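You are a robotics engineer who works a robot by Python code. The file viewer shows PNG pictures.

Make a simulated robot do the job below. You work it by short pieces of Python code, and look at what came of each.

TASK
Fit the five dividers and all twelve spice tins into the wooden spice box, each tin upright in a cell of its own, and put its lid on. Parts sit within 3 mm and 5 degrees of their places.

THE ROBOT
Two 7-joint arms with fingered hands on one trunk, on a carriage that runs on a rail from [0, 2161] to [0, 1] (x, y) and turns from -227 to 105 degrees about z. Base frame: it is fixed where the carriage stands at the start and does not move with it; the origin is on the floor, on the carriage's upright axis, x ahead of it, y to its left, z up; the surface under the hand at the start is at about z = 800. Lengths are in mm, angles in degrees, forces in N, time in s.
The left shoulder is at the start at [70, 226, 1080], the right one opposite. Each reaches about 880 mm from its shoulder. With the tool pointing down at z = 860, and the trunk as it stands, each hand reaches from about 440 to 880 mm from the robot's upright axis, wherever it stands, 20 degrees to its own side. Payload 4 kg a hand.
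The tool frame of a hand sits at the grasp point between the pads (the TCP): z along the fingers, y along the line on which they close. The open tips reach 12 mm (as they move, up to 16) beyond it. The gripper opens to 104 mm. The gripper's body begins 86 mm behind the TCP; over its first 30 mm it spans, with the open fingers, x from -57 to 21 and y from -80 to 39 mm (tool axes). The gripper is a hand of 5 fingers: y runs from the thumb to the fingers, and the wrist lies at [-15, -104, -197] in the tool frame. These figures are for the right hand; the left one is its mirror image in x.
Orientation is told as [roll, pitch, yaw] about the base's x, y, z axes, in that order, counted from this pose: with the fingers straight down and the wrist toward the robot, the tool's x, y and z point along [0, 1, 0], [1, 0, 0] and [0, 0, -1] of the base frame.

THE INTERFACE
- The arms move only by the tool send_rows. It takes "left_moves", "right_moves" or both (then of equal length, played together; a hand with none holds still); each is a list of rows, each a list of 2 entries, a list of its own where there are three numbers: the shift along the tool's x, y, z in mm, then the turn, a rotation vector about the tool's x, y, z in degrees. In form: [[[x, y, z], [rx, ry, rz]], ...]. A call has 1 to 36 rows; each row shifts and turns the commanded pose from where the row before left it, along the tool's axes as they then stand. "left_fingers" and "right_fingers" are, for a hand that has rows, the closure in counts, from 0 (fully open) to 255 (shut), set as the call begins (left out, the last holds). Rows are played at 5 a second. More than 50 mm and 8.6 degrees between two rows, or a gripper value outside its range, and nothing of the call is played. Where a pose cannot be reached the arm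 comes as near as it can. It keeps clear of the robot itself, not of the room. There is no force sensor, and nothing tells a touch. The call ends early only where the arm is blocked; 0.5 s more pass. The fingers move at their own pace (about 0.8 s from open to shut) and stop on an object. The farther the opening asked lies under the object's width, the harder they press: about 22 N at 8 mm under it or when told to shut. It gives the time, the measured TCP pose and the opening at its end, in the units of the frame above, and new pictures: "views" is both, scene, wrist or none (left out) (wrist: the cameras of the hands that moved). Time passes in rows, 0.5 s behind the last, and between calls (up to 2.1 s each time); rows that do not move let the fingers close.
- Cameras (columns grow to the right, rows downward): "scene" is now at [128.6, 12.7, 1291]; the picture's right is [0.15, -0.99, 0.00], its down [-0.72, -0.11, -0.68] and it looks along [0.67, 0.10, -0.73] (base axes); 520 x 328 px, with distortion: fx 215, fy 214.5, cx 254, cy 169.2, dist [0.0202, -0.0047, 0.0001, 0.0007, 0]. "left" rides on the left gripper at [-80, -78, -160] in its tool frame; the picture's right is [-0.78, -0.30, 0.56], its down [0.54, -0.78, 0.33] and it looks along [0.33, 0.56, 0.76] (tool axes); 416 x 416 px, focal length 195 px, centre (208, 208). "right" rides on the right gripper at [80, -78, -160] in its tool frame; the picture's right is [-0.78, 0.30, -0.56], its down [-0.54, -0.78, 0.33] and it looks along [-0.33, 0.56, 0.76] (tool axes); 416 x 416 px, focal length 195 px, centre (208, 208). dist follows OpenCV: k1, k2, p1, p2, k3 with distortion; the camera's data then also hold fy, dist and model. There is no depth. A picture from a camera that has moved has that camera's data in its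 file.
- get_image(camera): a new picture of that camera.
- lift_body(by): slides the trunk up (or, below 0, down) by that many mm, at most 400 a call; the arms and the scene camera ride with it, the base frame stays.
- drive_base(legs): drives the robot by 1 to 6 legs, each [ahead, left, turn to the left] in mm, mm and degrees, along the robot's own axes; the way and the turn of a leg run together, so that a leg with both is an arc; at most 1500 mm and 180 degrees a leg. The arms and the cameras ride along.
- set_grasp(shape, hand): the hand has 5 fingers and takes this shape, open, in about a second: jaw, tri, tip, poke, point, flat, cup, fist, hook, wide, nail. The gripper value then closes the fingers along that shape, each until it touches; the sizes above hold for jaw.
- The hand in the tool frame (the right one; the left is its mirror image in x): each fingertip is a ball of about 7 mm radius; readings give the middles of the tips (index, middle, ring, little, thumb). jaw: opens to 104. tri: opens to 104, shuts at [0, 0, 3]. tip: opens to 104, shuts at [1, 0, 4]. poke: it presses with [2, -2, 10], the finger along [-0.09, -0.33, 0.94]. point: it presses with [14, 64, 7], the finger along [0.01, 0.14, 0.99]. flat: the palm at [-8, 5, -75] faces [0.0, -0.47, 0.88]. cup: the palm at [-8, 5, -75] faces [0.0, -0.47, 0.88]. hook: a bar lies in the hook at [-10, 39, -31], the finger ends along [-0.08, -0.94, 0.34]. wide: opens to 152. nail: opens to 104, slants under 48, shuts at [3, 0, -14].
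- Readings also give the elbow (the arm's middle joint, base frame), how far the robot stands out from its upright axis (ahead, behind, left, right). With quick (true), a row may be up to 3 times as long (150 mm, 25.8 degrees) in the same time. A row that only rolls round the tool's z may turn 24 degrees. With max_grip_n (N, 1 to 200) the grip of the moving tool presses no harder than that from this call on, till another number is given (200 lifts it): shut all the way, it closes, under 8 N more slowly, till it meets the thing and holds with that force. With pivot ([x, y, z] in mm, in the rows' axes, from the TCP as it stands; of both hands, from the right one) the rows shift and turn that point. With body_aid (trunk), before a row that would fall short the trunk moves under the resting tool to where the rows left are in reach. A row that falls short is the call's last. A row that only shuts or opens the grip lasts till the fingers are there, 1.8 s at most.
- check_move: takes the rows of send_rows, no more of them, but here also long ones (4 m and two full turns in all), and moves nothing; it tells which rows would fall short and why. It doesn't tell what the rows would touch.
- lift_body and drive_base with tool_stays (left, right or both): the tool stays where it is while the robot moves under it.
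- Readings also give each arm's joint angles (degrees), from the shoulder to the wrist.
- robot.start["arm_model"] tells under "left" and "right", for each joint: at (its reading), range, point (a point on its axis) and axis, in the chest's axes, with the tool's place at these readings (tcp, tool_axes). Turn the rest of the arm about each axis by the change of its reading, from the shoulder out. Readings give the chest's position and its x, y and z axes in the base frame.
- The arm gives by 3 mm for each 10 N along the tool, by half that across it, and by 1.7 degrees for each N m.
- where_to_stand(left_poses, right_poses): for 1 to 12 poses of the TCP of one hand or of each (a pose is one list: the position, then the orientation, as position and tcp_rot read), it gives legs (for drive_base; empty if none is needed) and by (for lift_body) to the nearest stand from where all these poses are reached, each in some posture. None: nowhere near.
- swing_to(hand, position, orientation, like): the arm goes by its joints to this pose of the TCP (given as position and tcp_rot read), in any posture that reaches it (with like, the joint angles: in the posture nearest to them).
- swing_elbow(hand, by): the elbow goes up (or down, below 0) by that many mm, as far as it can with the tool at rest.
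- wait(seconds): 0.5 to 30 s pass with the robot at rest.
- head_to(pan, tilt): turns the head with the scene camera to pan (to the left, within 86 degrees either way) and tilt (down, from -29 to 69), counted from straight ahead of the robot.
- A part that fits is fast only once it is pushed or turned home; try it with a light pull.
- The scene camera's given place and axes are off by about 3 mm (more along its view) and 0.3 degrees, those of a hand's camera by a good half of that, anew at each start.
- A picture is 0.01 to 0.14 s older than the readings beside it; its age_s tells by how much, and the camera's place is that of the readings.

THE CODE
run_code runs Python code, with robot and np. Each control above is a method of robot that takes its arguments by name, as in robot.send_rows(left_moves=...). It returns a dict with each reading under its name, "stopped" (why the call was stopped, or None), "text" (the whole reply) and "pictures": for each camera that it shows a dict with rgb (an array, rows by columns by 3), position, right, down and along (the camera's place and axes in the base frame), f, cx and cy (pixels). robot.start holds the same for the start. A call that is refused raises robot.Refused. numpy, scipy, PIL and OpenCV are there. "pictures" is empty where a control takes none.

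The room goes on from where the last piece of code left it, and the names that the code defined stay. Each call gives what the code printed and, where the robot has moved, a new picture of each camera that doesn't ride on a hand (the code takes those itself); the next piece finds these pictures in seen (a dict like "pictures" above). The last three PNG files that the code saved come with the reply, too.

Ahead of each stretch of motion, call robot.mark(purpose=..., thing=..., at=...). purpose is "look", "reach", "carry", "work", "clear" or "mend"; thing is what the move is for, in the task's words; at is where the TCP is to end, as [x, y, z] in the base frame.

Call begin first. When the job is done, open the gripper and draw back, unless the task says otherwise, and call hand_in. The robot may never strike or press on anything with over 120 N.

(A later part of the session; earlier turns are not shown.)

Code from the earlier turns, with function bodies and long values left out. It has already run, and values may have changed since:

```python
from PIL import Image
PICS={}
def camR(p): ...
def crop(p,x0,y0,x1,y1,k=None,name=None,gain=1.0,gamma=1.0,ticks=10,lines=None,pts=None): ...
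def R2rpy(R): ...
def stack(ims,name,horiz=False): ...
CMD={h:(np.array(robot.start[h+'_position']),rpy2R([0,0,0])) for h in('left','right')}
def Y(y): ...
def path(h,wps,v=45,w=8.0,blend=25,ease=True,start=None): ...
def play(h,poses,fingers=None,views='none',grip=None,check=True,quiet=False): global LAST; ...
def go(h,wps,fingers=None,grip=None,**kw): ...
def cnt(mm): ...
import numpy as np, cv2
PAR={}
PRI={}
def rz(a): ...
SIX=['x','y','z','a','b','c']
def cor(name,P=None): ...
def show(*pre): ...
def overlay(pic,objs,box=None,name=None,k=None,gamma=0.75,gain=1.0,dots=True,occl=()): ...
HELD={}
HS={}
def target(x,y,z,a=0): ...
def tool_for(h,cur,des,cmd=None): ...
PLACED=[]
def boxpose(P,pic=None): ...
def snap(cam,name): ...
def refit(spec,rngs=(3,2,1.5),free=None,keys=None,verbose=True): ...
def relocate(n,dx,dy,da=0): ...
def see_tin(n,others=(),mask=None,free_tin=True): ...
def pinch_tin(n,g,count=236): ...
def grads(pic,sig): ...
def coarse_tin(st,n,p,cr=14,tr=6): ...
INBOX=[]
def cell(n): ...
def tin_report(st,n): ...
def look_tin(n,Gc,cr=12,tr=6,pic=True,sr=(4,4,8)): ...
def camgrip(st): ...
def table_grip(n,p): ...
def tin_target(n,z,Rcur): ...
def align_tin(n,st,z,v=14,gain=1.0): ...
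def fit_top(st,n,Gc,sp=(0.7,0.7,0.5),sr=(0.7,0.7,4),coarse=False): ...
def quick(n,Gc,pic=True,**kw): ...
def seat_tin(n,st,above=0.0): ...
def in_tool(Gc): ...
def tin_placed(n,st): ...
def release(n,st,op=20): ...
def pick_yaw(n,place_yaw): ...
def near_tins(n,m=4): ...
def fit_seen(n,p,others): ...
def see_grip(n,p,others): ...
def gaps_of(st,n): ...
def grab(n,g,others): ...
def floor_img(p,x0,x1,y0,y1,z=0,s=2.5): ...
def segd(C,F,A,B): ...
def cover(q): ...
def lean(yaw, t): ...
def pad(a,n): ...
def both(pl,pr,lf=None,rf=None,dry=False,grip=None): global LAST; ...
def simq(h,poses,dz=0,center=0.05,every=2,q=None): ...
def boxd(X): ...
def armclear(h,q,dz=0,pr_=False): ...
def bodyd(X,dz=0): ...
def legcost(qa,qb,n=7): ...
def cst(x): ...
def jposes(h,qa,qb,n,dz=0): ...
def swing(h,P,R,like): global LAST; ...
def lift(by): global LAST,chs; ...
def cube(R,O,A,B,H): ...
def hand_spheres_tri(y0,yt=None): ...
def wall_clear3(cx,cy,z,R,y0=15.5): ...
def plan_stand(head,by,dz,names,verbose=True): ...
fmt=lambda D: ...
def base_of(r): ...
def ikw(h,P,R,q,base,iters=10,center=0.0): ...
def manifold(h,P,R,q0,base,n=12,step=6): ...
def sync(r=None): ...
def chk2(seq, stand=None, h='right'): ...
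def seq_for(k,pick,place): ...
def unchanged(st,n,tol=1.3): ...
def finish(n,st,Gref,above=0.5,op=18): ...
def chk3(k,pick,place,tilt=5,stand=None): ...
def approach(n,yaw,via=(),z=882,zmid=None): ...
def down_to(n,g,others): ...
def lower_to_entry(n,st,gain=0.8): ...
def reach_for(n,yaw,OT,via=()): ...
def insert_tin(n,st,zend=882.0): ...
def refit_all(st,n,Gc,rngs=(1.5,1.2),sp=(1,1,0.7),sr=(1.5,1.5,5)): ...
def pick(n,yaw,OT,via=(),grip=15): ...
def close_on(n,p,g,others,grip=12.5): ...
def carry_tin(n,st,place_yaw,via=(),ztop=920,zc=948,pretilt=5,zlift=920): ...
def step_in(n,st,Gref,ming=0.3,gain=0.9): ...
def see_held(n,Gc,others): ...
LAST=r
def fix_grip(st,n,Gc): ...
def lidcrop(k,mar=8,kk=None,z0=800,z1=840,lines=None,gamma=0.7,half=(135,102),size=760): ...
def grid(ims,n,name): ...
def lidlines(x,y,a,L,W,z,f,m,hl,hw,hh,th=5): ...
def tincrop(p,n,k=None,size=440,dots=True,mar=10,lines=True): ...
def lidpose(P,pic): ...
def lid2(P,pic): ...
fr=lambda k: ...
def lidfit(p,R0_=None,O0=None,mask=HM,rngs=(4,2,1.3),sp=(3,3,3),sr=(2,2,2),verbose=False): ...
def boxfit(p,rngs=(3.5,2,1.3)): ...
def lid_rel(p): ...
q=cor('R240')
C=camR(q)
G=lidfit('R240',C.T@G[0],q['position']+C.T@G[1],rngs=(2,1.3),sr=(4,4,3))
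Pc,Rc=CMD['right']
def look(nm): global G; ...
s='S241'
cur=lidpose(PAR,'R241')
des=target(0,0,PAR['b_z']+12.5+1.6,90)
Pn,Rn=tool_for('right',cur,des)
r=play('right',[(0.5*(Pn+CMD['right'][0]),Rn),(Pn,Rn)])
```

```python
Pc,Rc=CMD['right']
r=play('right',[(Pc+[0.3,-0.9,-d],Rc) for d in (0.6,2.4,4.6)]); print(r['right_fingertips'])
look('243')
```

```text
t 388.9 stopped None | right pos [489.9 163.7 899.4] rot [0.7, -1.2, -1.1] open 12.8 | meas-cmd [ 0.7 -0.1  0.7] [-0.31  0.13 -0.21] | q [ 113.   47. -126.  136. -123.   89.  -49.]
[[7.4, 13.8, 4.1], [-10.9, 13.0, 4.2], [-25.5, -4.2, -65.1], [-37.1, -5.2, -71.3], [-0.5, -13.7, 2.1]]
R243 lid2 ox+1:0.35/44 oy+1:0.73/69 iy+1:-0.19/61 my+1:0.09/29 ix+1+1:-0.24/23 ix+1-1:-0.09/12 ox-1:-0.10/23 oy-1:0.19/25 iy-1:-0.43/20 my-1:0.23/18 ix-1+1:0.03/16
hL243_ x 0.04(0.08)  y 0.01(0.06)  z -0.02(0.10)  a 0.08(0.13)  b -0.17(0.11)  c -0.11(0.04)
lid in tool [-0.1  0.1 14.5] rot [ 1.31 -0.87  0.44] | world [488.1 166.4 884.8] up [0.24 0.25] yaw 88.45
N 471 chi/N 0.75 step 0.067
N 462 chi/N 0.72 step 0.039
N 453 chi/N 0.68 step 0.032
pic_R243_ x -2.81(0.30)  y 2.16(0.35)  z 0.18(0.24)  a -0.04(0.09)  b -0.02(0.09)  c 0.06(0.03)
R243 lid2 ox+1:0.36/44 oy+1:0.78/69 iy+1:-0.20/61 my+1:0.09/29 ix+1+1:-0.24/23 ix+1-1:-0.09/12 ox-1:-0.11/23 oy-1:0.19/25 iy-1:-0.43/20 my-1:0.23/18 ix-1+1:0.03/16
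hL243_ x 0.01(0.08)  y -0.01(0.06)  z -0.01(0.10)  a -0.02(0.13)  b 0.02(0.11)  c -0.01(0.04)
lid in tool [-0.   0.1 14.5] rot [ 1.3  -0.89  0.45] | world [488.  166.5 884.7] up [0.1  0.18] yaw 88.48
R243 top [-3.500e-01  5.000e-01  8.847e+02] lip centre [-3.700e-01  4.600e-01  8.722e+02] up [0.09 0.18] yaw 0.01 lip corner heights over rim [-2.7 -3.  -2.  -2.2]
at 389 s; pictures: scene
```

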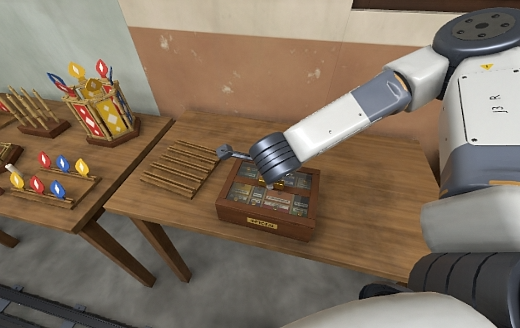

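```python
Pc,Rc=CMD['right']
r=play('right',[(Pc+[0,0,-d],Rc) for d in (2,4.5,6.8)]); print(r['right_fingertips'])
look('244')
snap('left','L244'); crop(PICS['L244'],150,65,220,175,k=9,name='c.png',gamma=0.7)
crop(PICS['S244'],200,140,330,250,k=9,name='d.png',gamma=0.7)
```

```text
t 389.7 stopped None | right pos [489.1 164.  897.5] rot [1.0, -1.5, -1.2] open 13.0 | meas-cmd [-0.1  0.2  5.6] [-0.01 -0.17 -0.3 ] | q [ 113.   47. -126.  136. -124.   89.  -48.]
[[7.4, 12.9, 4.1], [-9.5, 13.2, 4.4], [-25.5, -4.2, -65.1], [-37.1, -5.2, -71.3], [-0.5, -13.7, 2.1]]
R244 lid2 ox+1:0.33/44 oy+1:0.75/70 iy+1:-0.18/61 my+1:0.03/29 ix+1+1:-0.24/23 ix+1-1:-0.08/12 ox-1:-0.17/23 oy-1:0.19/25 iy-1:-0.43/20 my-1:0.49/18 ix-1+1:0.06/16
hL244_ x -0.25(0.08)  y 0.05(0.06)  z 0.98(0.10)  a 0.38(0.13)  b -0.01(0.11)  c 0.03(0.04)
lid in tool [-0.3  0.1 13.5] rot [ 1.68 -0.87  0.42] | world [487.6 167.3 884.7] up [ 0.31 -0.06] yaw 88.40
N 469 chi/N 0.74 step 0.149
N 470 chi/N 0.69 step 0.050
N 455 chi/N 0.66 step 0.008
pic_R244_ x -2.02(0.30)  y 0.95(0.35)  z -0.29(0.24)  a -0.01(0.09)  b -0.05(0.09)  c 0.12(0.03)
R244 lid2 ox+1:0.33/44 oy+1:0.74/70 iy+1:-0.18/62 my+1:0.05/30 ix+1+1:-0.23/23 ix+1-1:-0.07/12 ox-1:-0.18/23 oy-1:0.18/25 iy-1:-0.44/20 my-1:0.49/18 ix-1+1:0.07/16
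hL244_ x -0.00(0.08)  y -0.00(0.06)  z 0.01(0.10)  a 0.01(0.13)  b -0.01(0.11)  c 0.00(0.04)
lid in tool [-0.3  0.1 13.5] rot [ 1.69 -0.87  0.42] | world [488.4 166.4 884.2] up [ 0.16 -0.19] yaw 88.50
R244 top [8.000e-02 3.900e-01 8.842e+02] lip centre [4.000e-02 4.300e-01 8.717e+02] up [ 0.16 -0.19] yaw 0.04 lip corner heights over rim [-2.3 -2.8 -3.1 -3.6]
at 390 s; pictures: scene, c.png, d.png
```

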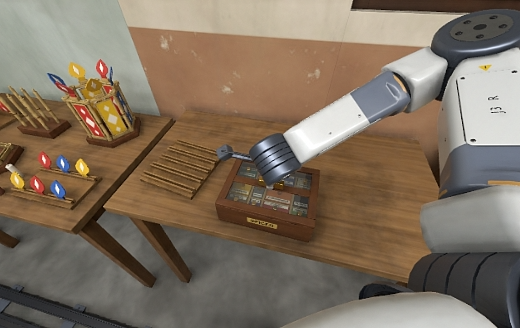

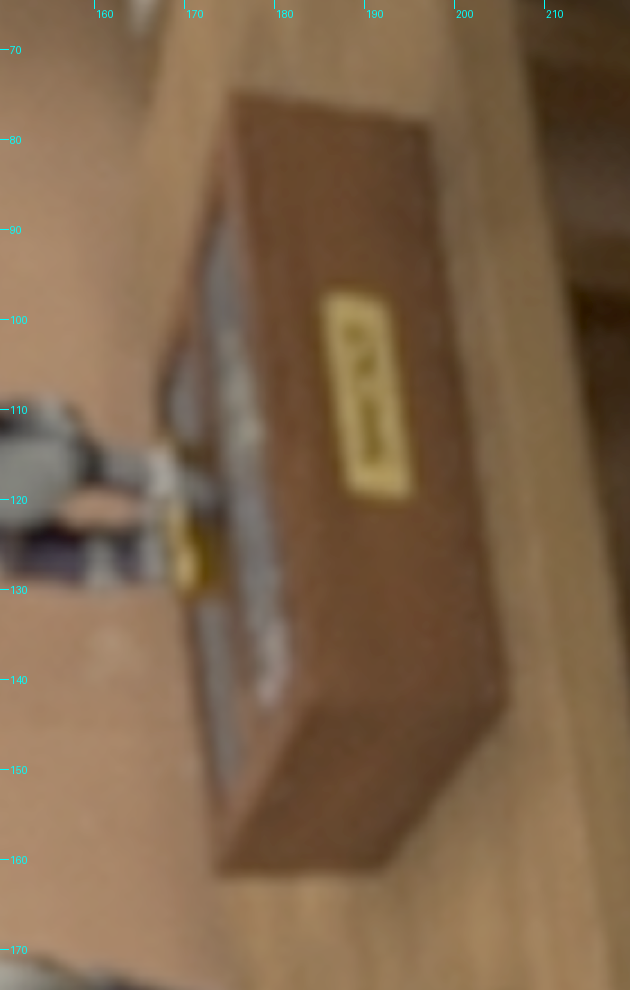

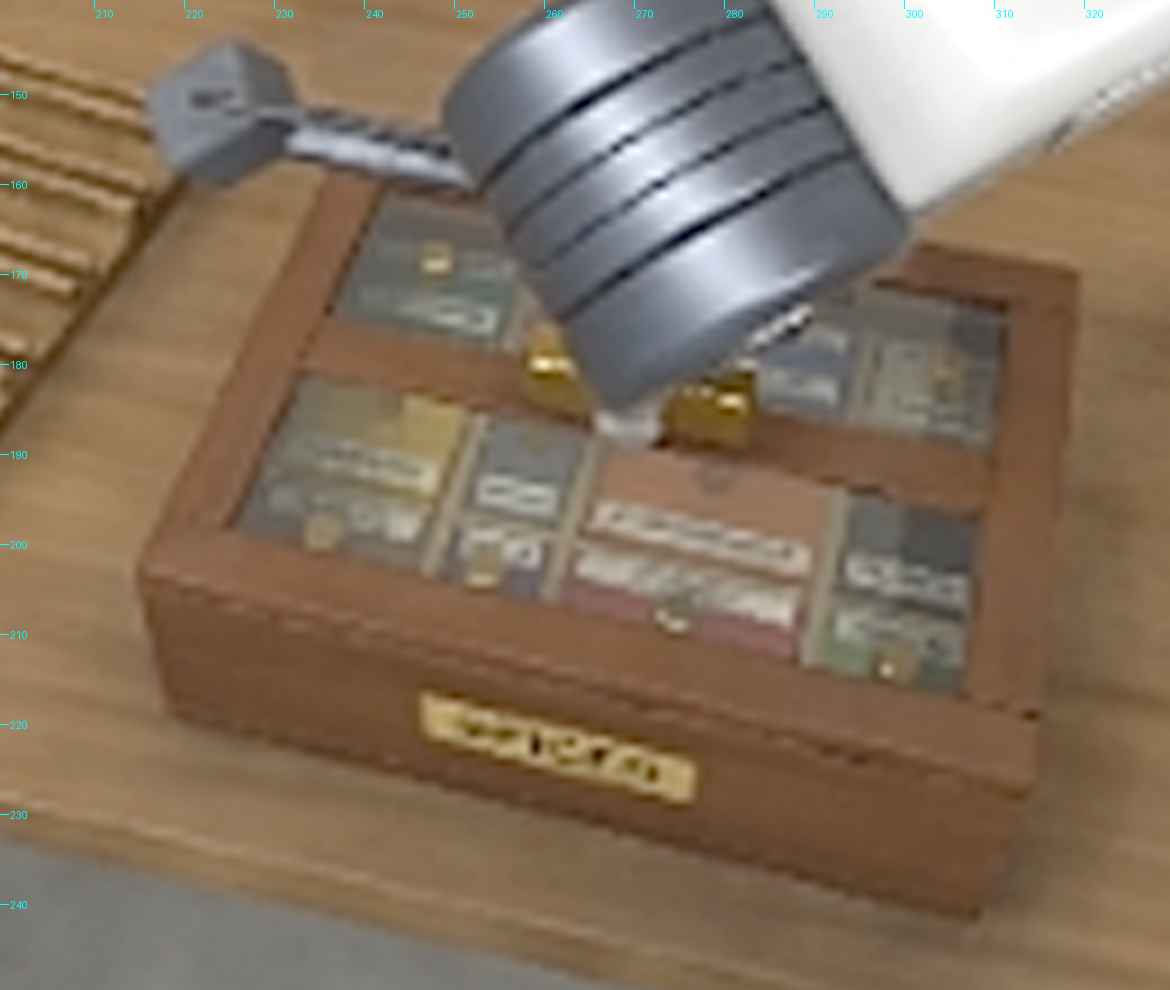

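```python
def sidelines(p,ts=(0,9.5)):
    R,O=lidpose(PAR,p); a,b=PAR['lid_L']/2+0.3,PAR['lid_W']/2+0.3
    return [([O+R@np.array([s*a,t*b,-d]) for s,t in((1,1),(-1,1),(-1,-1),(1,-1),(1,1))],c) for d,c in zip(ts,((0,255,0),(255,0,255)))]
ims=[]
for p,bx in (('R103',(150,80,210,125)),('R234',(100,5,150,75)),('R235',(95,165,150,205)),('R101',(100,135,160,180))):
    ims.append(crop(cor(p),*bx,k=8,gamma=0.7)); ims.append(crop(cor(p),*bx,k=8,gamma=0.7,lines=sidelines(p)))
grid(ims,4,'e.png')
stack([crop(PICS[p],160,68,212,168,k=9,gamma=0.7) for p in('L240','L244')],'f.png',True)
stack([crop(PICS[p],208,192,322,245,k=10,gamma=0.7) for p in('S241','S244')],'g.png',False)
```

```text
at 390 s; pictures: e.png, f.png, g.png
```

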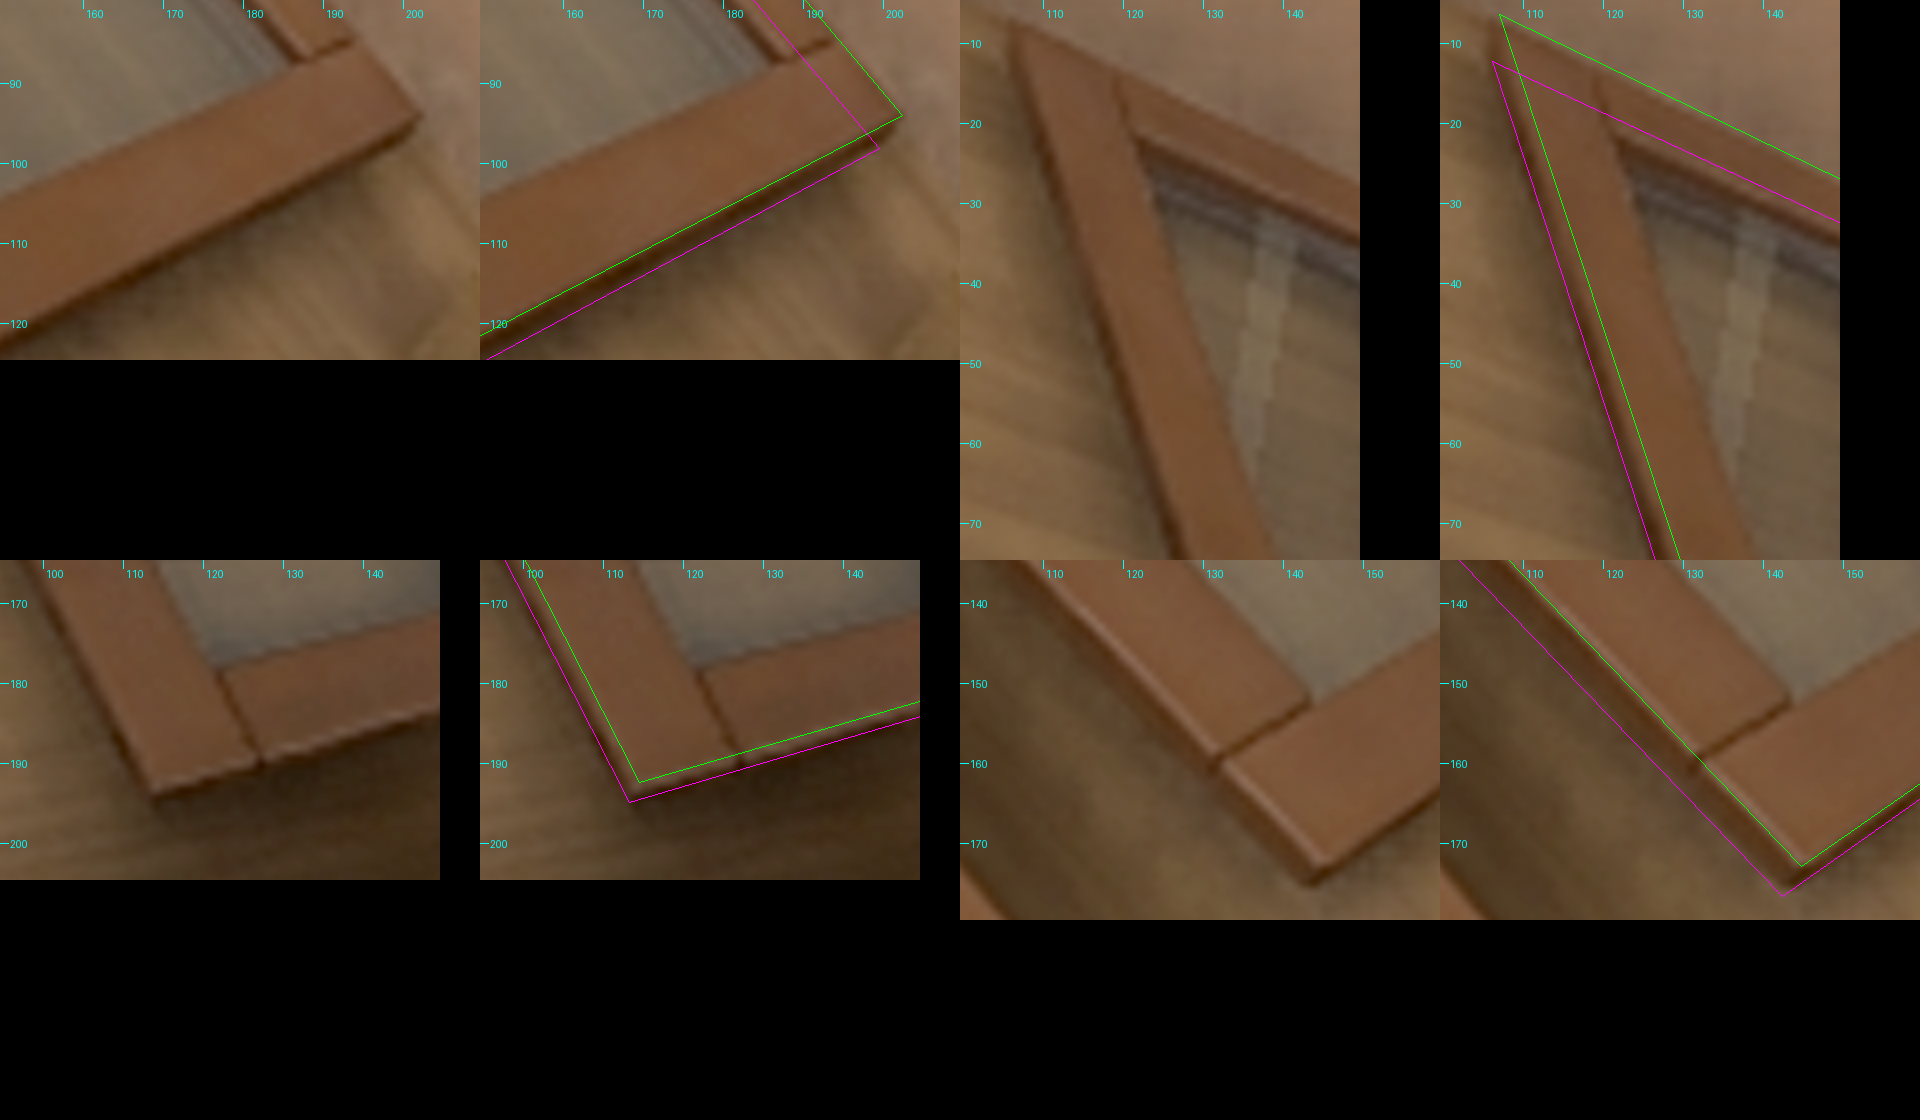

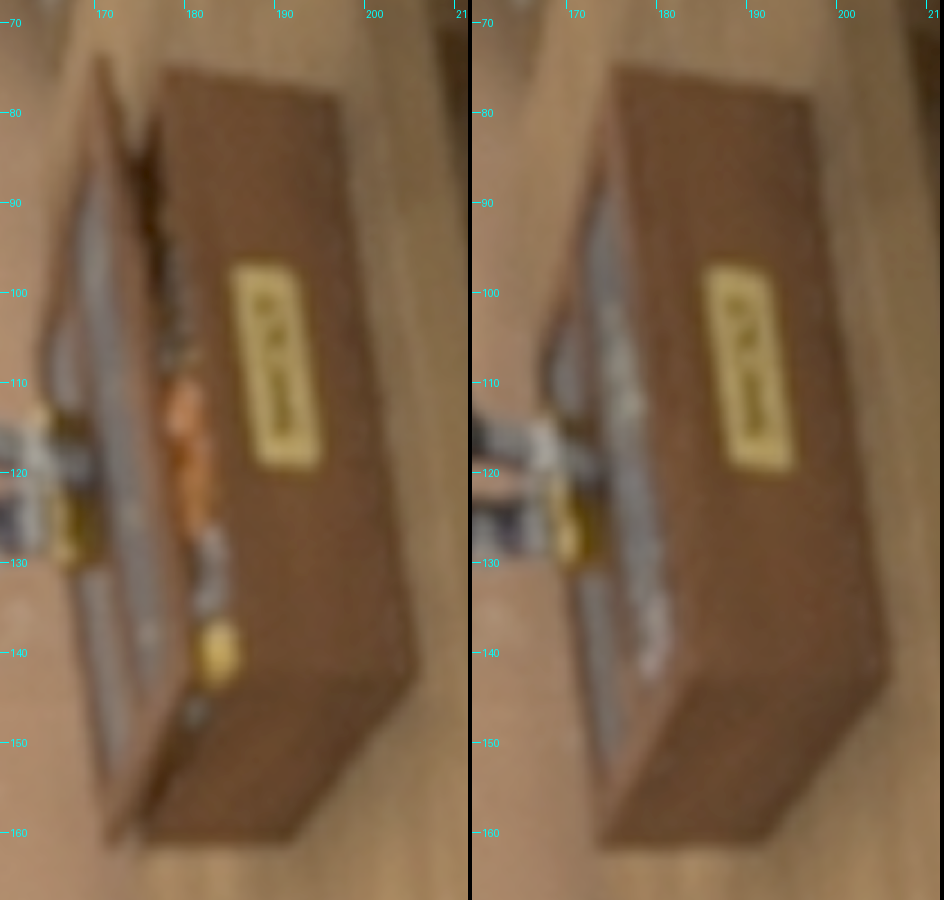

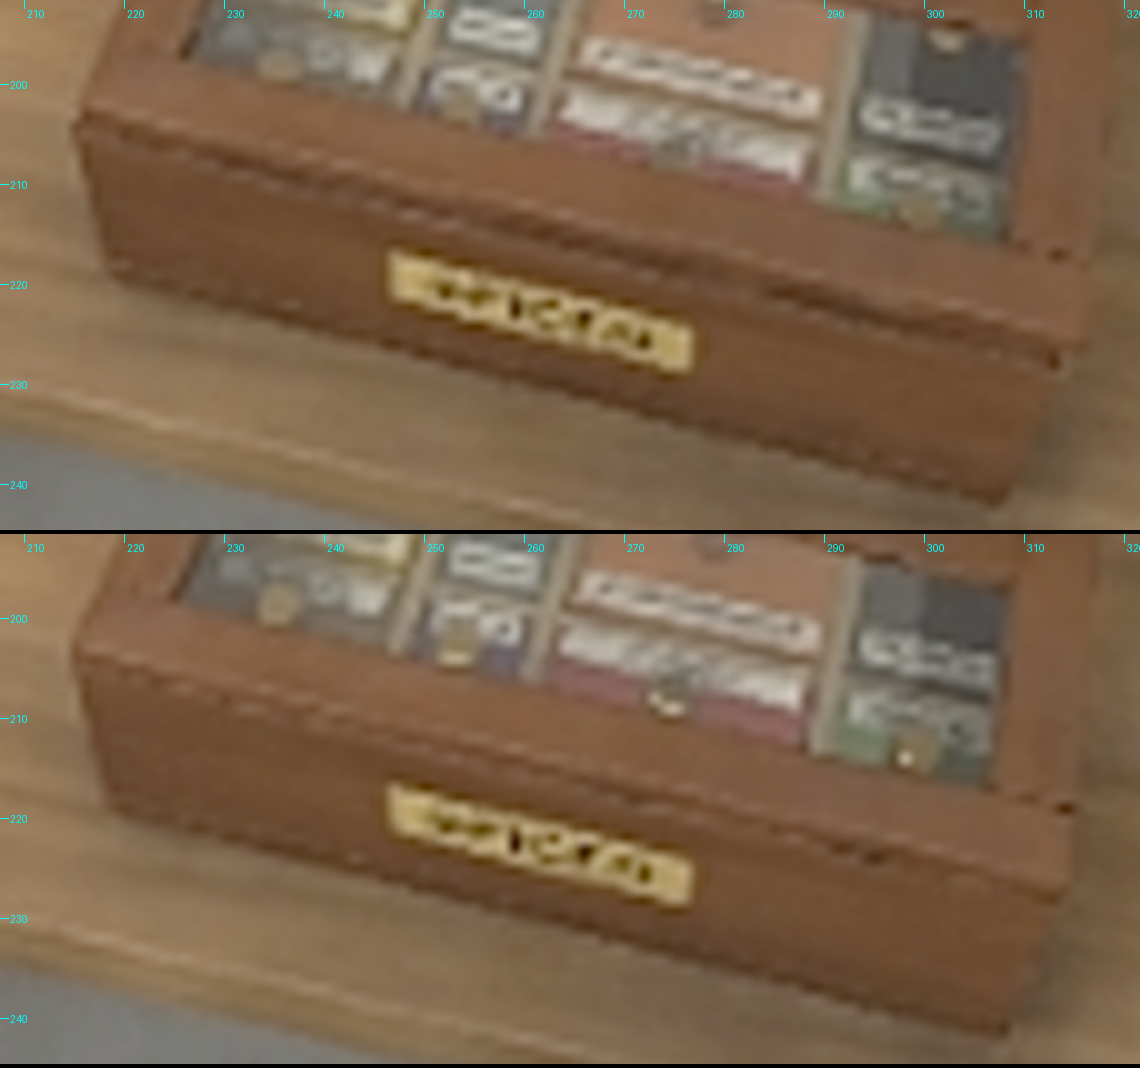

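```python
Pc,Rc=CMD['right']
END=np.array([480.,70.,1000.])
print(chk2([(Pc[0],Pc[1],945,-1),(END[0],END[1],END[2],-10)]))
robot.mark(purpose='clear',thing='lid',at=[float(v) for v in END])
r=play('right',[(Pc+[0,0,d],Rc) for d in (2.8,5.0)])
Pc,Rc=CMD['right']
poses=[(Pc,Rc),(Pc+[0,0,0.5],Rc)]+path('right',[(Pc+[0,0,14],Rc),(Pc+[0,0,50],Rc),(END,Y(-10))],v=[8,20,35],start=(Pc+[0,0,0.5],Rc))
r=play('right',poses,fingers=cnt(60))
snap('right','R245'); snap('scene','S245'); snap('left','L245')
Image.fromarray(PICS['R245']['rgb']).resize((1040,1040),Image.BICUBIC).save('a.png')
crop(PICS['S245'],200,140,330,250,k=9,name='b.png',gamma=0.7)
crop(PICS['L245'],150,65,220,175,k=9,name='c.png',gamma=0.7)
```

```text
row 2 (row 2: joint 4 at its end (1 is at the shoulder); short by 12.0 mm and 1.0 degrees; the last pose is in reach with
t 390.3 stopped None | right pos [489.6 163.9 898. ] rot [0.7, -1.3, -1.2] open 13.6 | meas-cmd [0.4 0.1 1.1] [-0.31  0.03 -0.31] | q [ 113.   47. -126.  135. -123.   89.  -49.]
right hand would fall short: row 9, 10 (row 9: joint 4 at its end (1 is at the shoulder); short by 6.0 mm and 0.0 degrees; the last pose is in reach with the trunk moved by -50.0 mm; with body_aid the robot looks for a place from which the rows are in reach)
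right fingertips at the last pose, as now bent (base frame): [[494.0, 76.0, 996.0], [491.0, 60.0, 996.0], [472.0, 47.0, 1065.0], [469.0, 35.0, 1071.0], [466.0, 73.0, 998.0]]
Traceback (most recent call last):
  File "code243", line 8, in <module>
    r=play('right',poses,fingers=cnt(60))
  File "code10", line 37, in play
    print(c['text']); raise RuntimeError('not in reach')
                      ^^^^^^^^^^^^^^^^^^^^^^^^^^^^^^^^^^
RuntimeError: not in reach
at 390 s; pictures: scene
```

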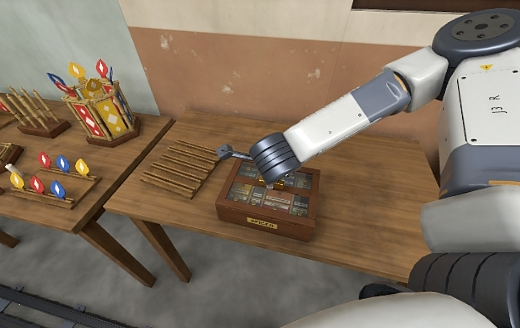

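```python
Pc,Rc=CMD['right']
for E in [(490,160,1020,-15),(495,150,1020,-20),(500,170,1020,-20)]:
    ok=chk2([(Pc[0],Pc[1],947,-1),E]); print(E,ok)
    if ok=='ok': break
assert ok=='ok'
END=np.array(E[:3],float)
robot.mark(purpose='clear',thing='lid',at=[float(v) for v in END])
poses=[(Pc,Rc),(Pc+[0,0,0.5],Rc)]+path('right',[(Pc+[0,0,14],Rc),(Pc+[0,0,50],Rc),(END,Y(E[3]))],v=[8,20,35],start=(Pc+[0,0,0.5],Rc))
r=play('right',poses,fingers=cnt(60))
snap('right','R245'); snap('scene','S245'); snap('left','L245')
Image.fromarray(PICS['R245']['rgb']).resize((1040,1040),Image.BICUBIC).save('a.png')
crop(PICS['S245'],200,140,330,250,k=9,name='b.png',gamma=0.7)
crop(PICS['L245'],150,65,220,175,k=9,name='c.png',gamma=0.7)
```

```text
(490, 160, 1020, -15) ok
t 393.7 stopped None | right pos [ 489.9  160.5 1022.2] rot [0.2, 0.2, -14.9] open 59.6 | meas-cmd [-0.1  0.5  2.2] [0.24 0.14 0.1 ] | q [ 128.   46. -115.  130.  -96.  101.  -51.]
at 394 s; pictures: scene, a.png, b.png, c.png
```

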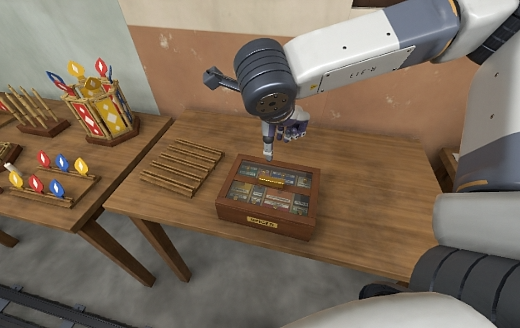

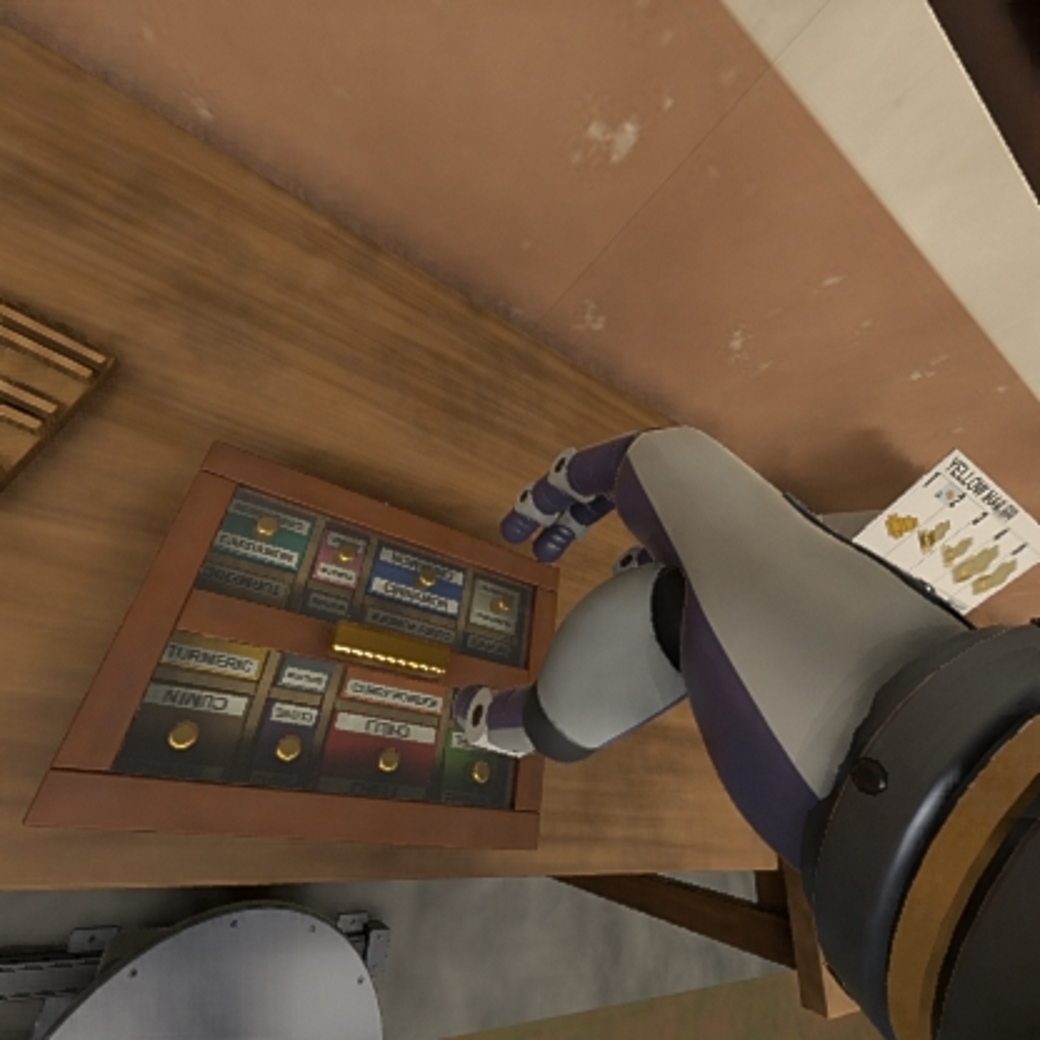

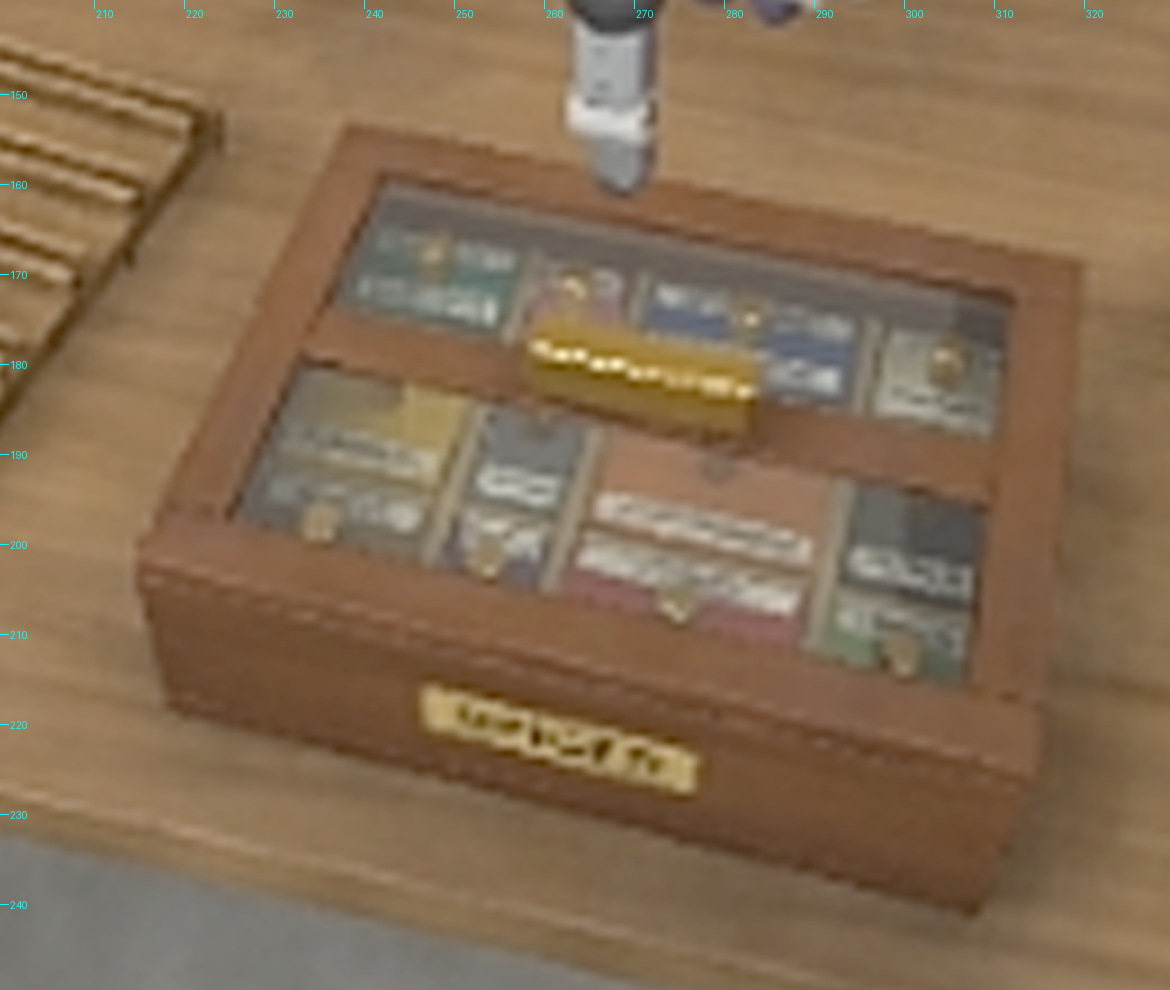

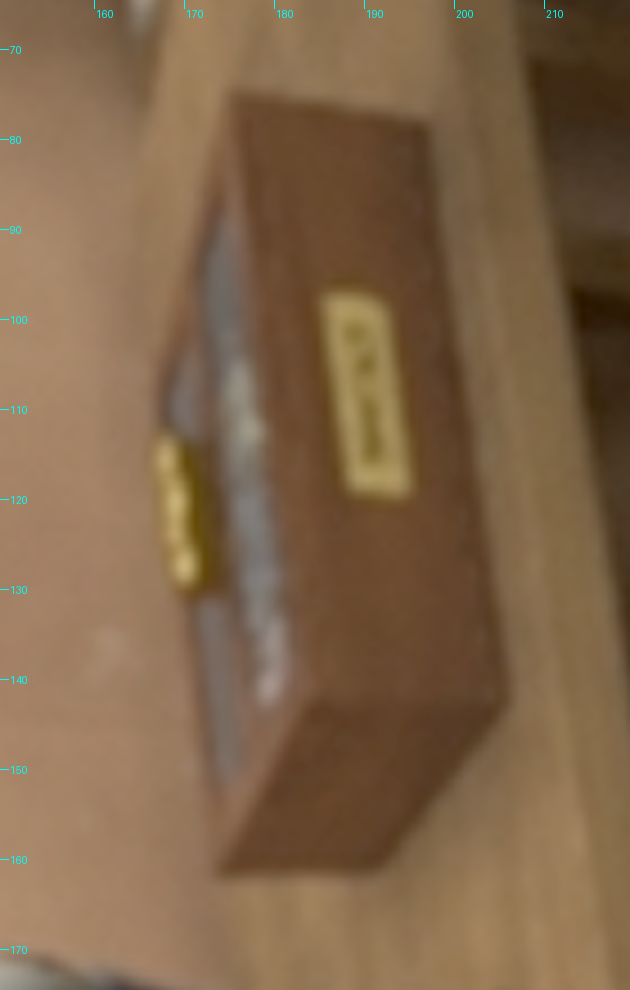

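```python
HM2=[(196,213),(205,195),(225,178),(255,171),(275,170),(320,200),(390,250),(416,248),(416,416),(325,416),(320,352),(275,290),(235,306),(205,304),(180,294),(180,274),(212,272),(222,243),(245,228),(240,215),(222,228),(208,224)]
p='R245'; cor(p)
for k in SIX: PAR['pic_%s_%s'%(p,k)]=PAR['pic_R244_'+k]
G=lidfit(p,*lidpose(PAR,'R244'),mask=HM2,rngs=(4,2,1.3))
boxfit(p); q=cor(p); C=camR(q); G=lidfit(p,C.T@G[0],q['position']+C.T@G[1],mask=HM2,rngs=(1.5,)); lid_rel(p)
stack([Image.fromarray(x).resize((1040,656),Image.BICUBIC) for x in (robot.start['pictures']['scene']['rgb'],PICS['S245']['rgb'])],'h.png',False)
print(LAST['left_position'],LAST['left_opening'],LAST['right_position'],LAST['right_opening'])
```

```text
R245 lid2 ox+1:0.20/42 oy+1:0.07/49 iy+1:-0.00/40 my+1:0.20/13 ix+1+1:-0.07/15 ix+1-1:-0.18/10 ox-1:-0.08/8 oy-1:-0.00/27 iy-1:-0.15/30 my-1:-0.02/20 ix-1+1:0.02/3 ix-1-1:0.12/5
hL245_ x -0.41(0.09)  y 0.03(0.09)  z -0.34(0.24)  a 0.16(0.20)  b 0.40(0.18)  c -0.10(0.05)
lid in tool [  4.   -1.5 137.5] rot [  0.11  -0.37 -13.28] | world [488.4 166.  883.9] up [0.33 0.21] yaw 88.41
N 441 chi/N 0.63 step 0.199
N 428 chi/N 0.54 step 0.033
N 425 chi/N 0.53 step 0.010
pic_R245_ x -1.57(0.65)  y 2.58(0.57)  z 1.26(0.36)  a -0.12(0.10)  b 0.02(0.11)  c 0.20(0.03)
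R245 lid2 ox+1:0.20/42 oy+1:0.09/50 iy+1:-0.01/40 my+1:0.19/14 ix+1+1:-0.08/15 ix+1-1:-0.19/10 ox-1:-0.07/8 oy-1:-0.00/27 iy-1:-0.16/30 my-1:-0.01/20 ix-1+1:0.01/3 ix-1-1:0.11/5
hL245_ x 0.01(0.09)  y -0.00(0.09)  z -0.04(0.24)  a -0.02(0.19)  b 0.03(0.18)  c -0.01(0.05)
lid in tool [  4.   -1.5 137.5] rot [  0.09  -0.4  -13.28] | world [488.6 167.1 885.5] up [0.39 0.35] yaw 88.49
R245 top [2.5000e-01 1.1400e+00 8.8547e+02] lip centre [1.6000e-01 1.0600e+00 8.7297e+02] up [0.38 0.36] yaw 0.02 lip corner heights over rim [-1.9 -3.  -0.4 -1.5]
[-22.1, 624.4, 1004.6] 57.4 [489.9, 160.5, 1022.2] 59.6
at 394 s; pictures: h.png
```

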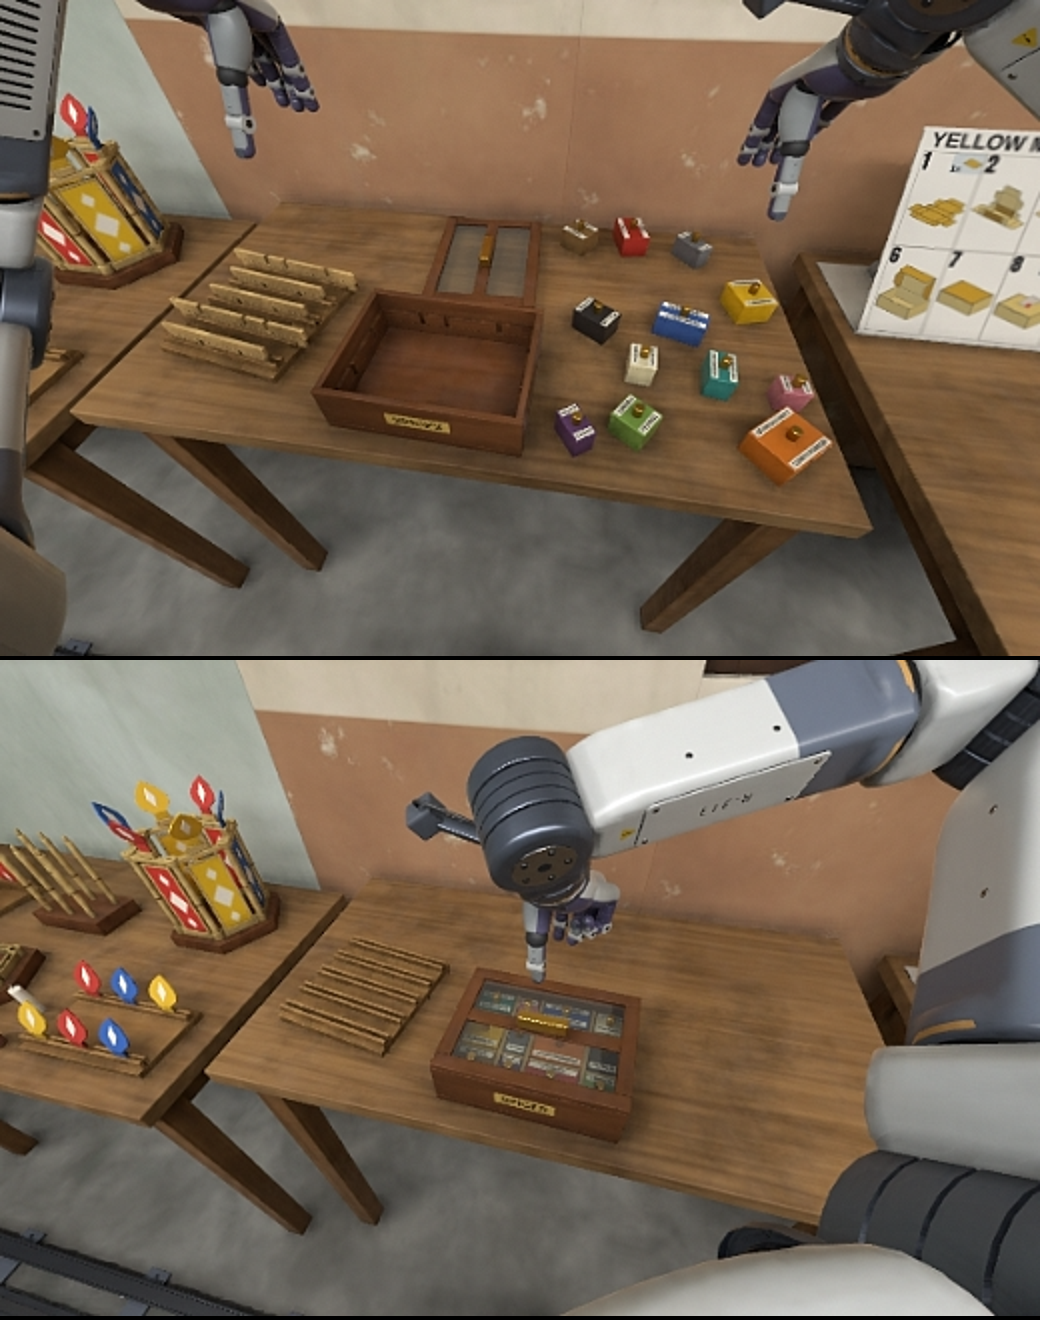

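Request:
hand_in()

```text
Handed in.
```

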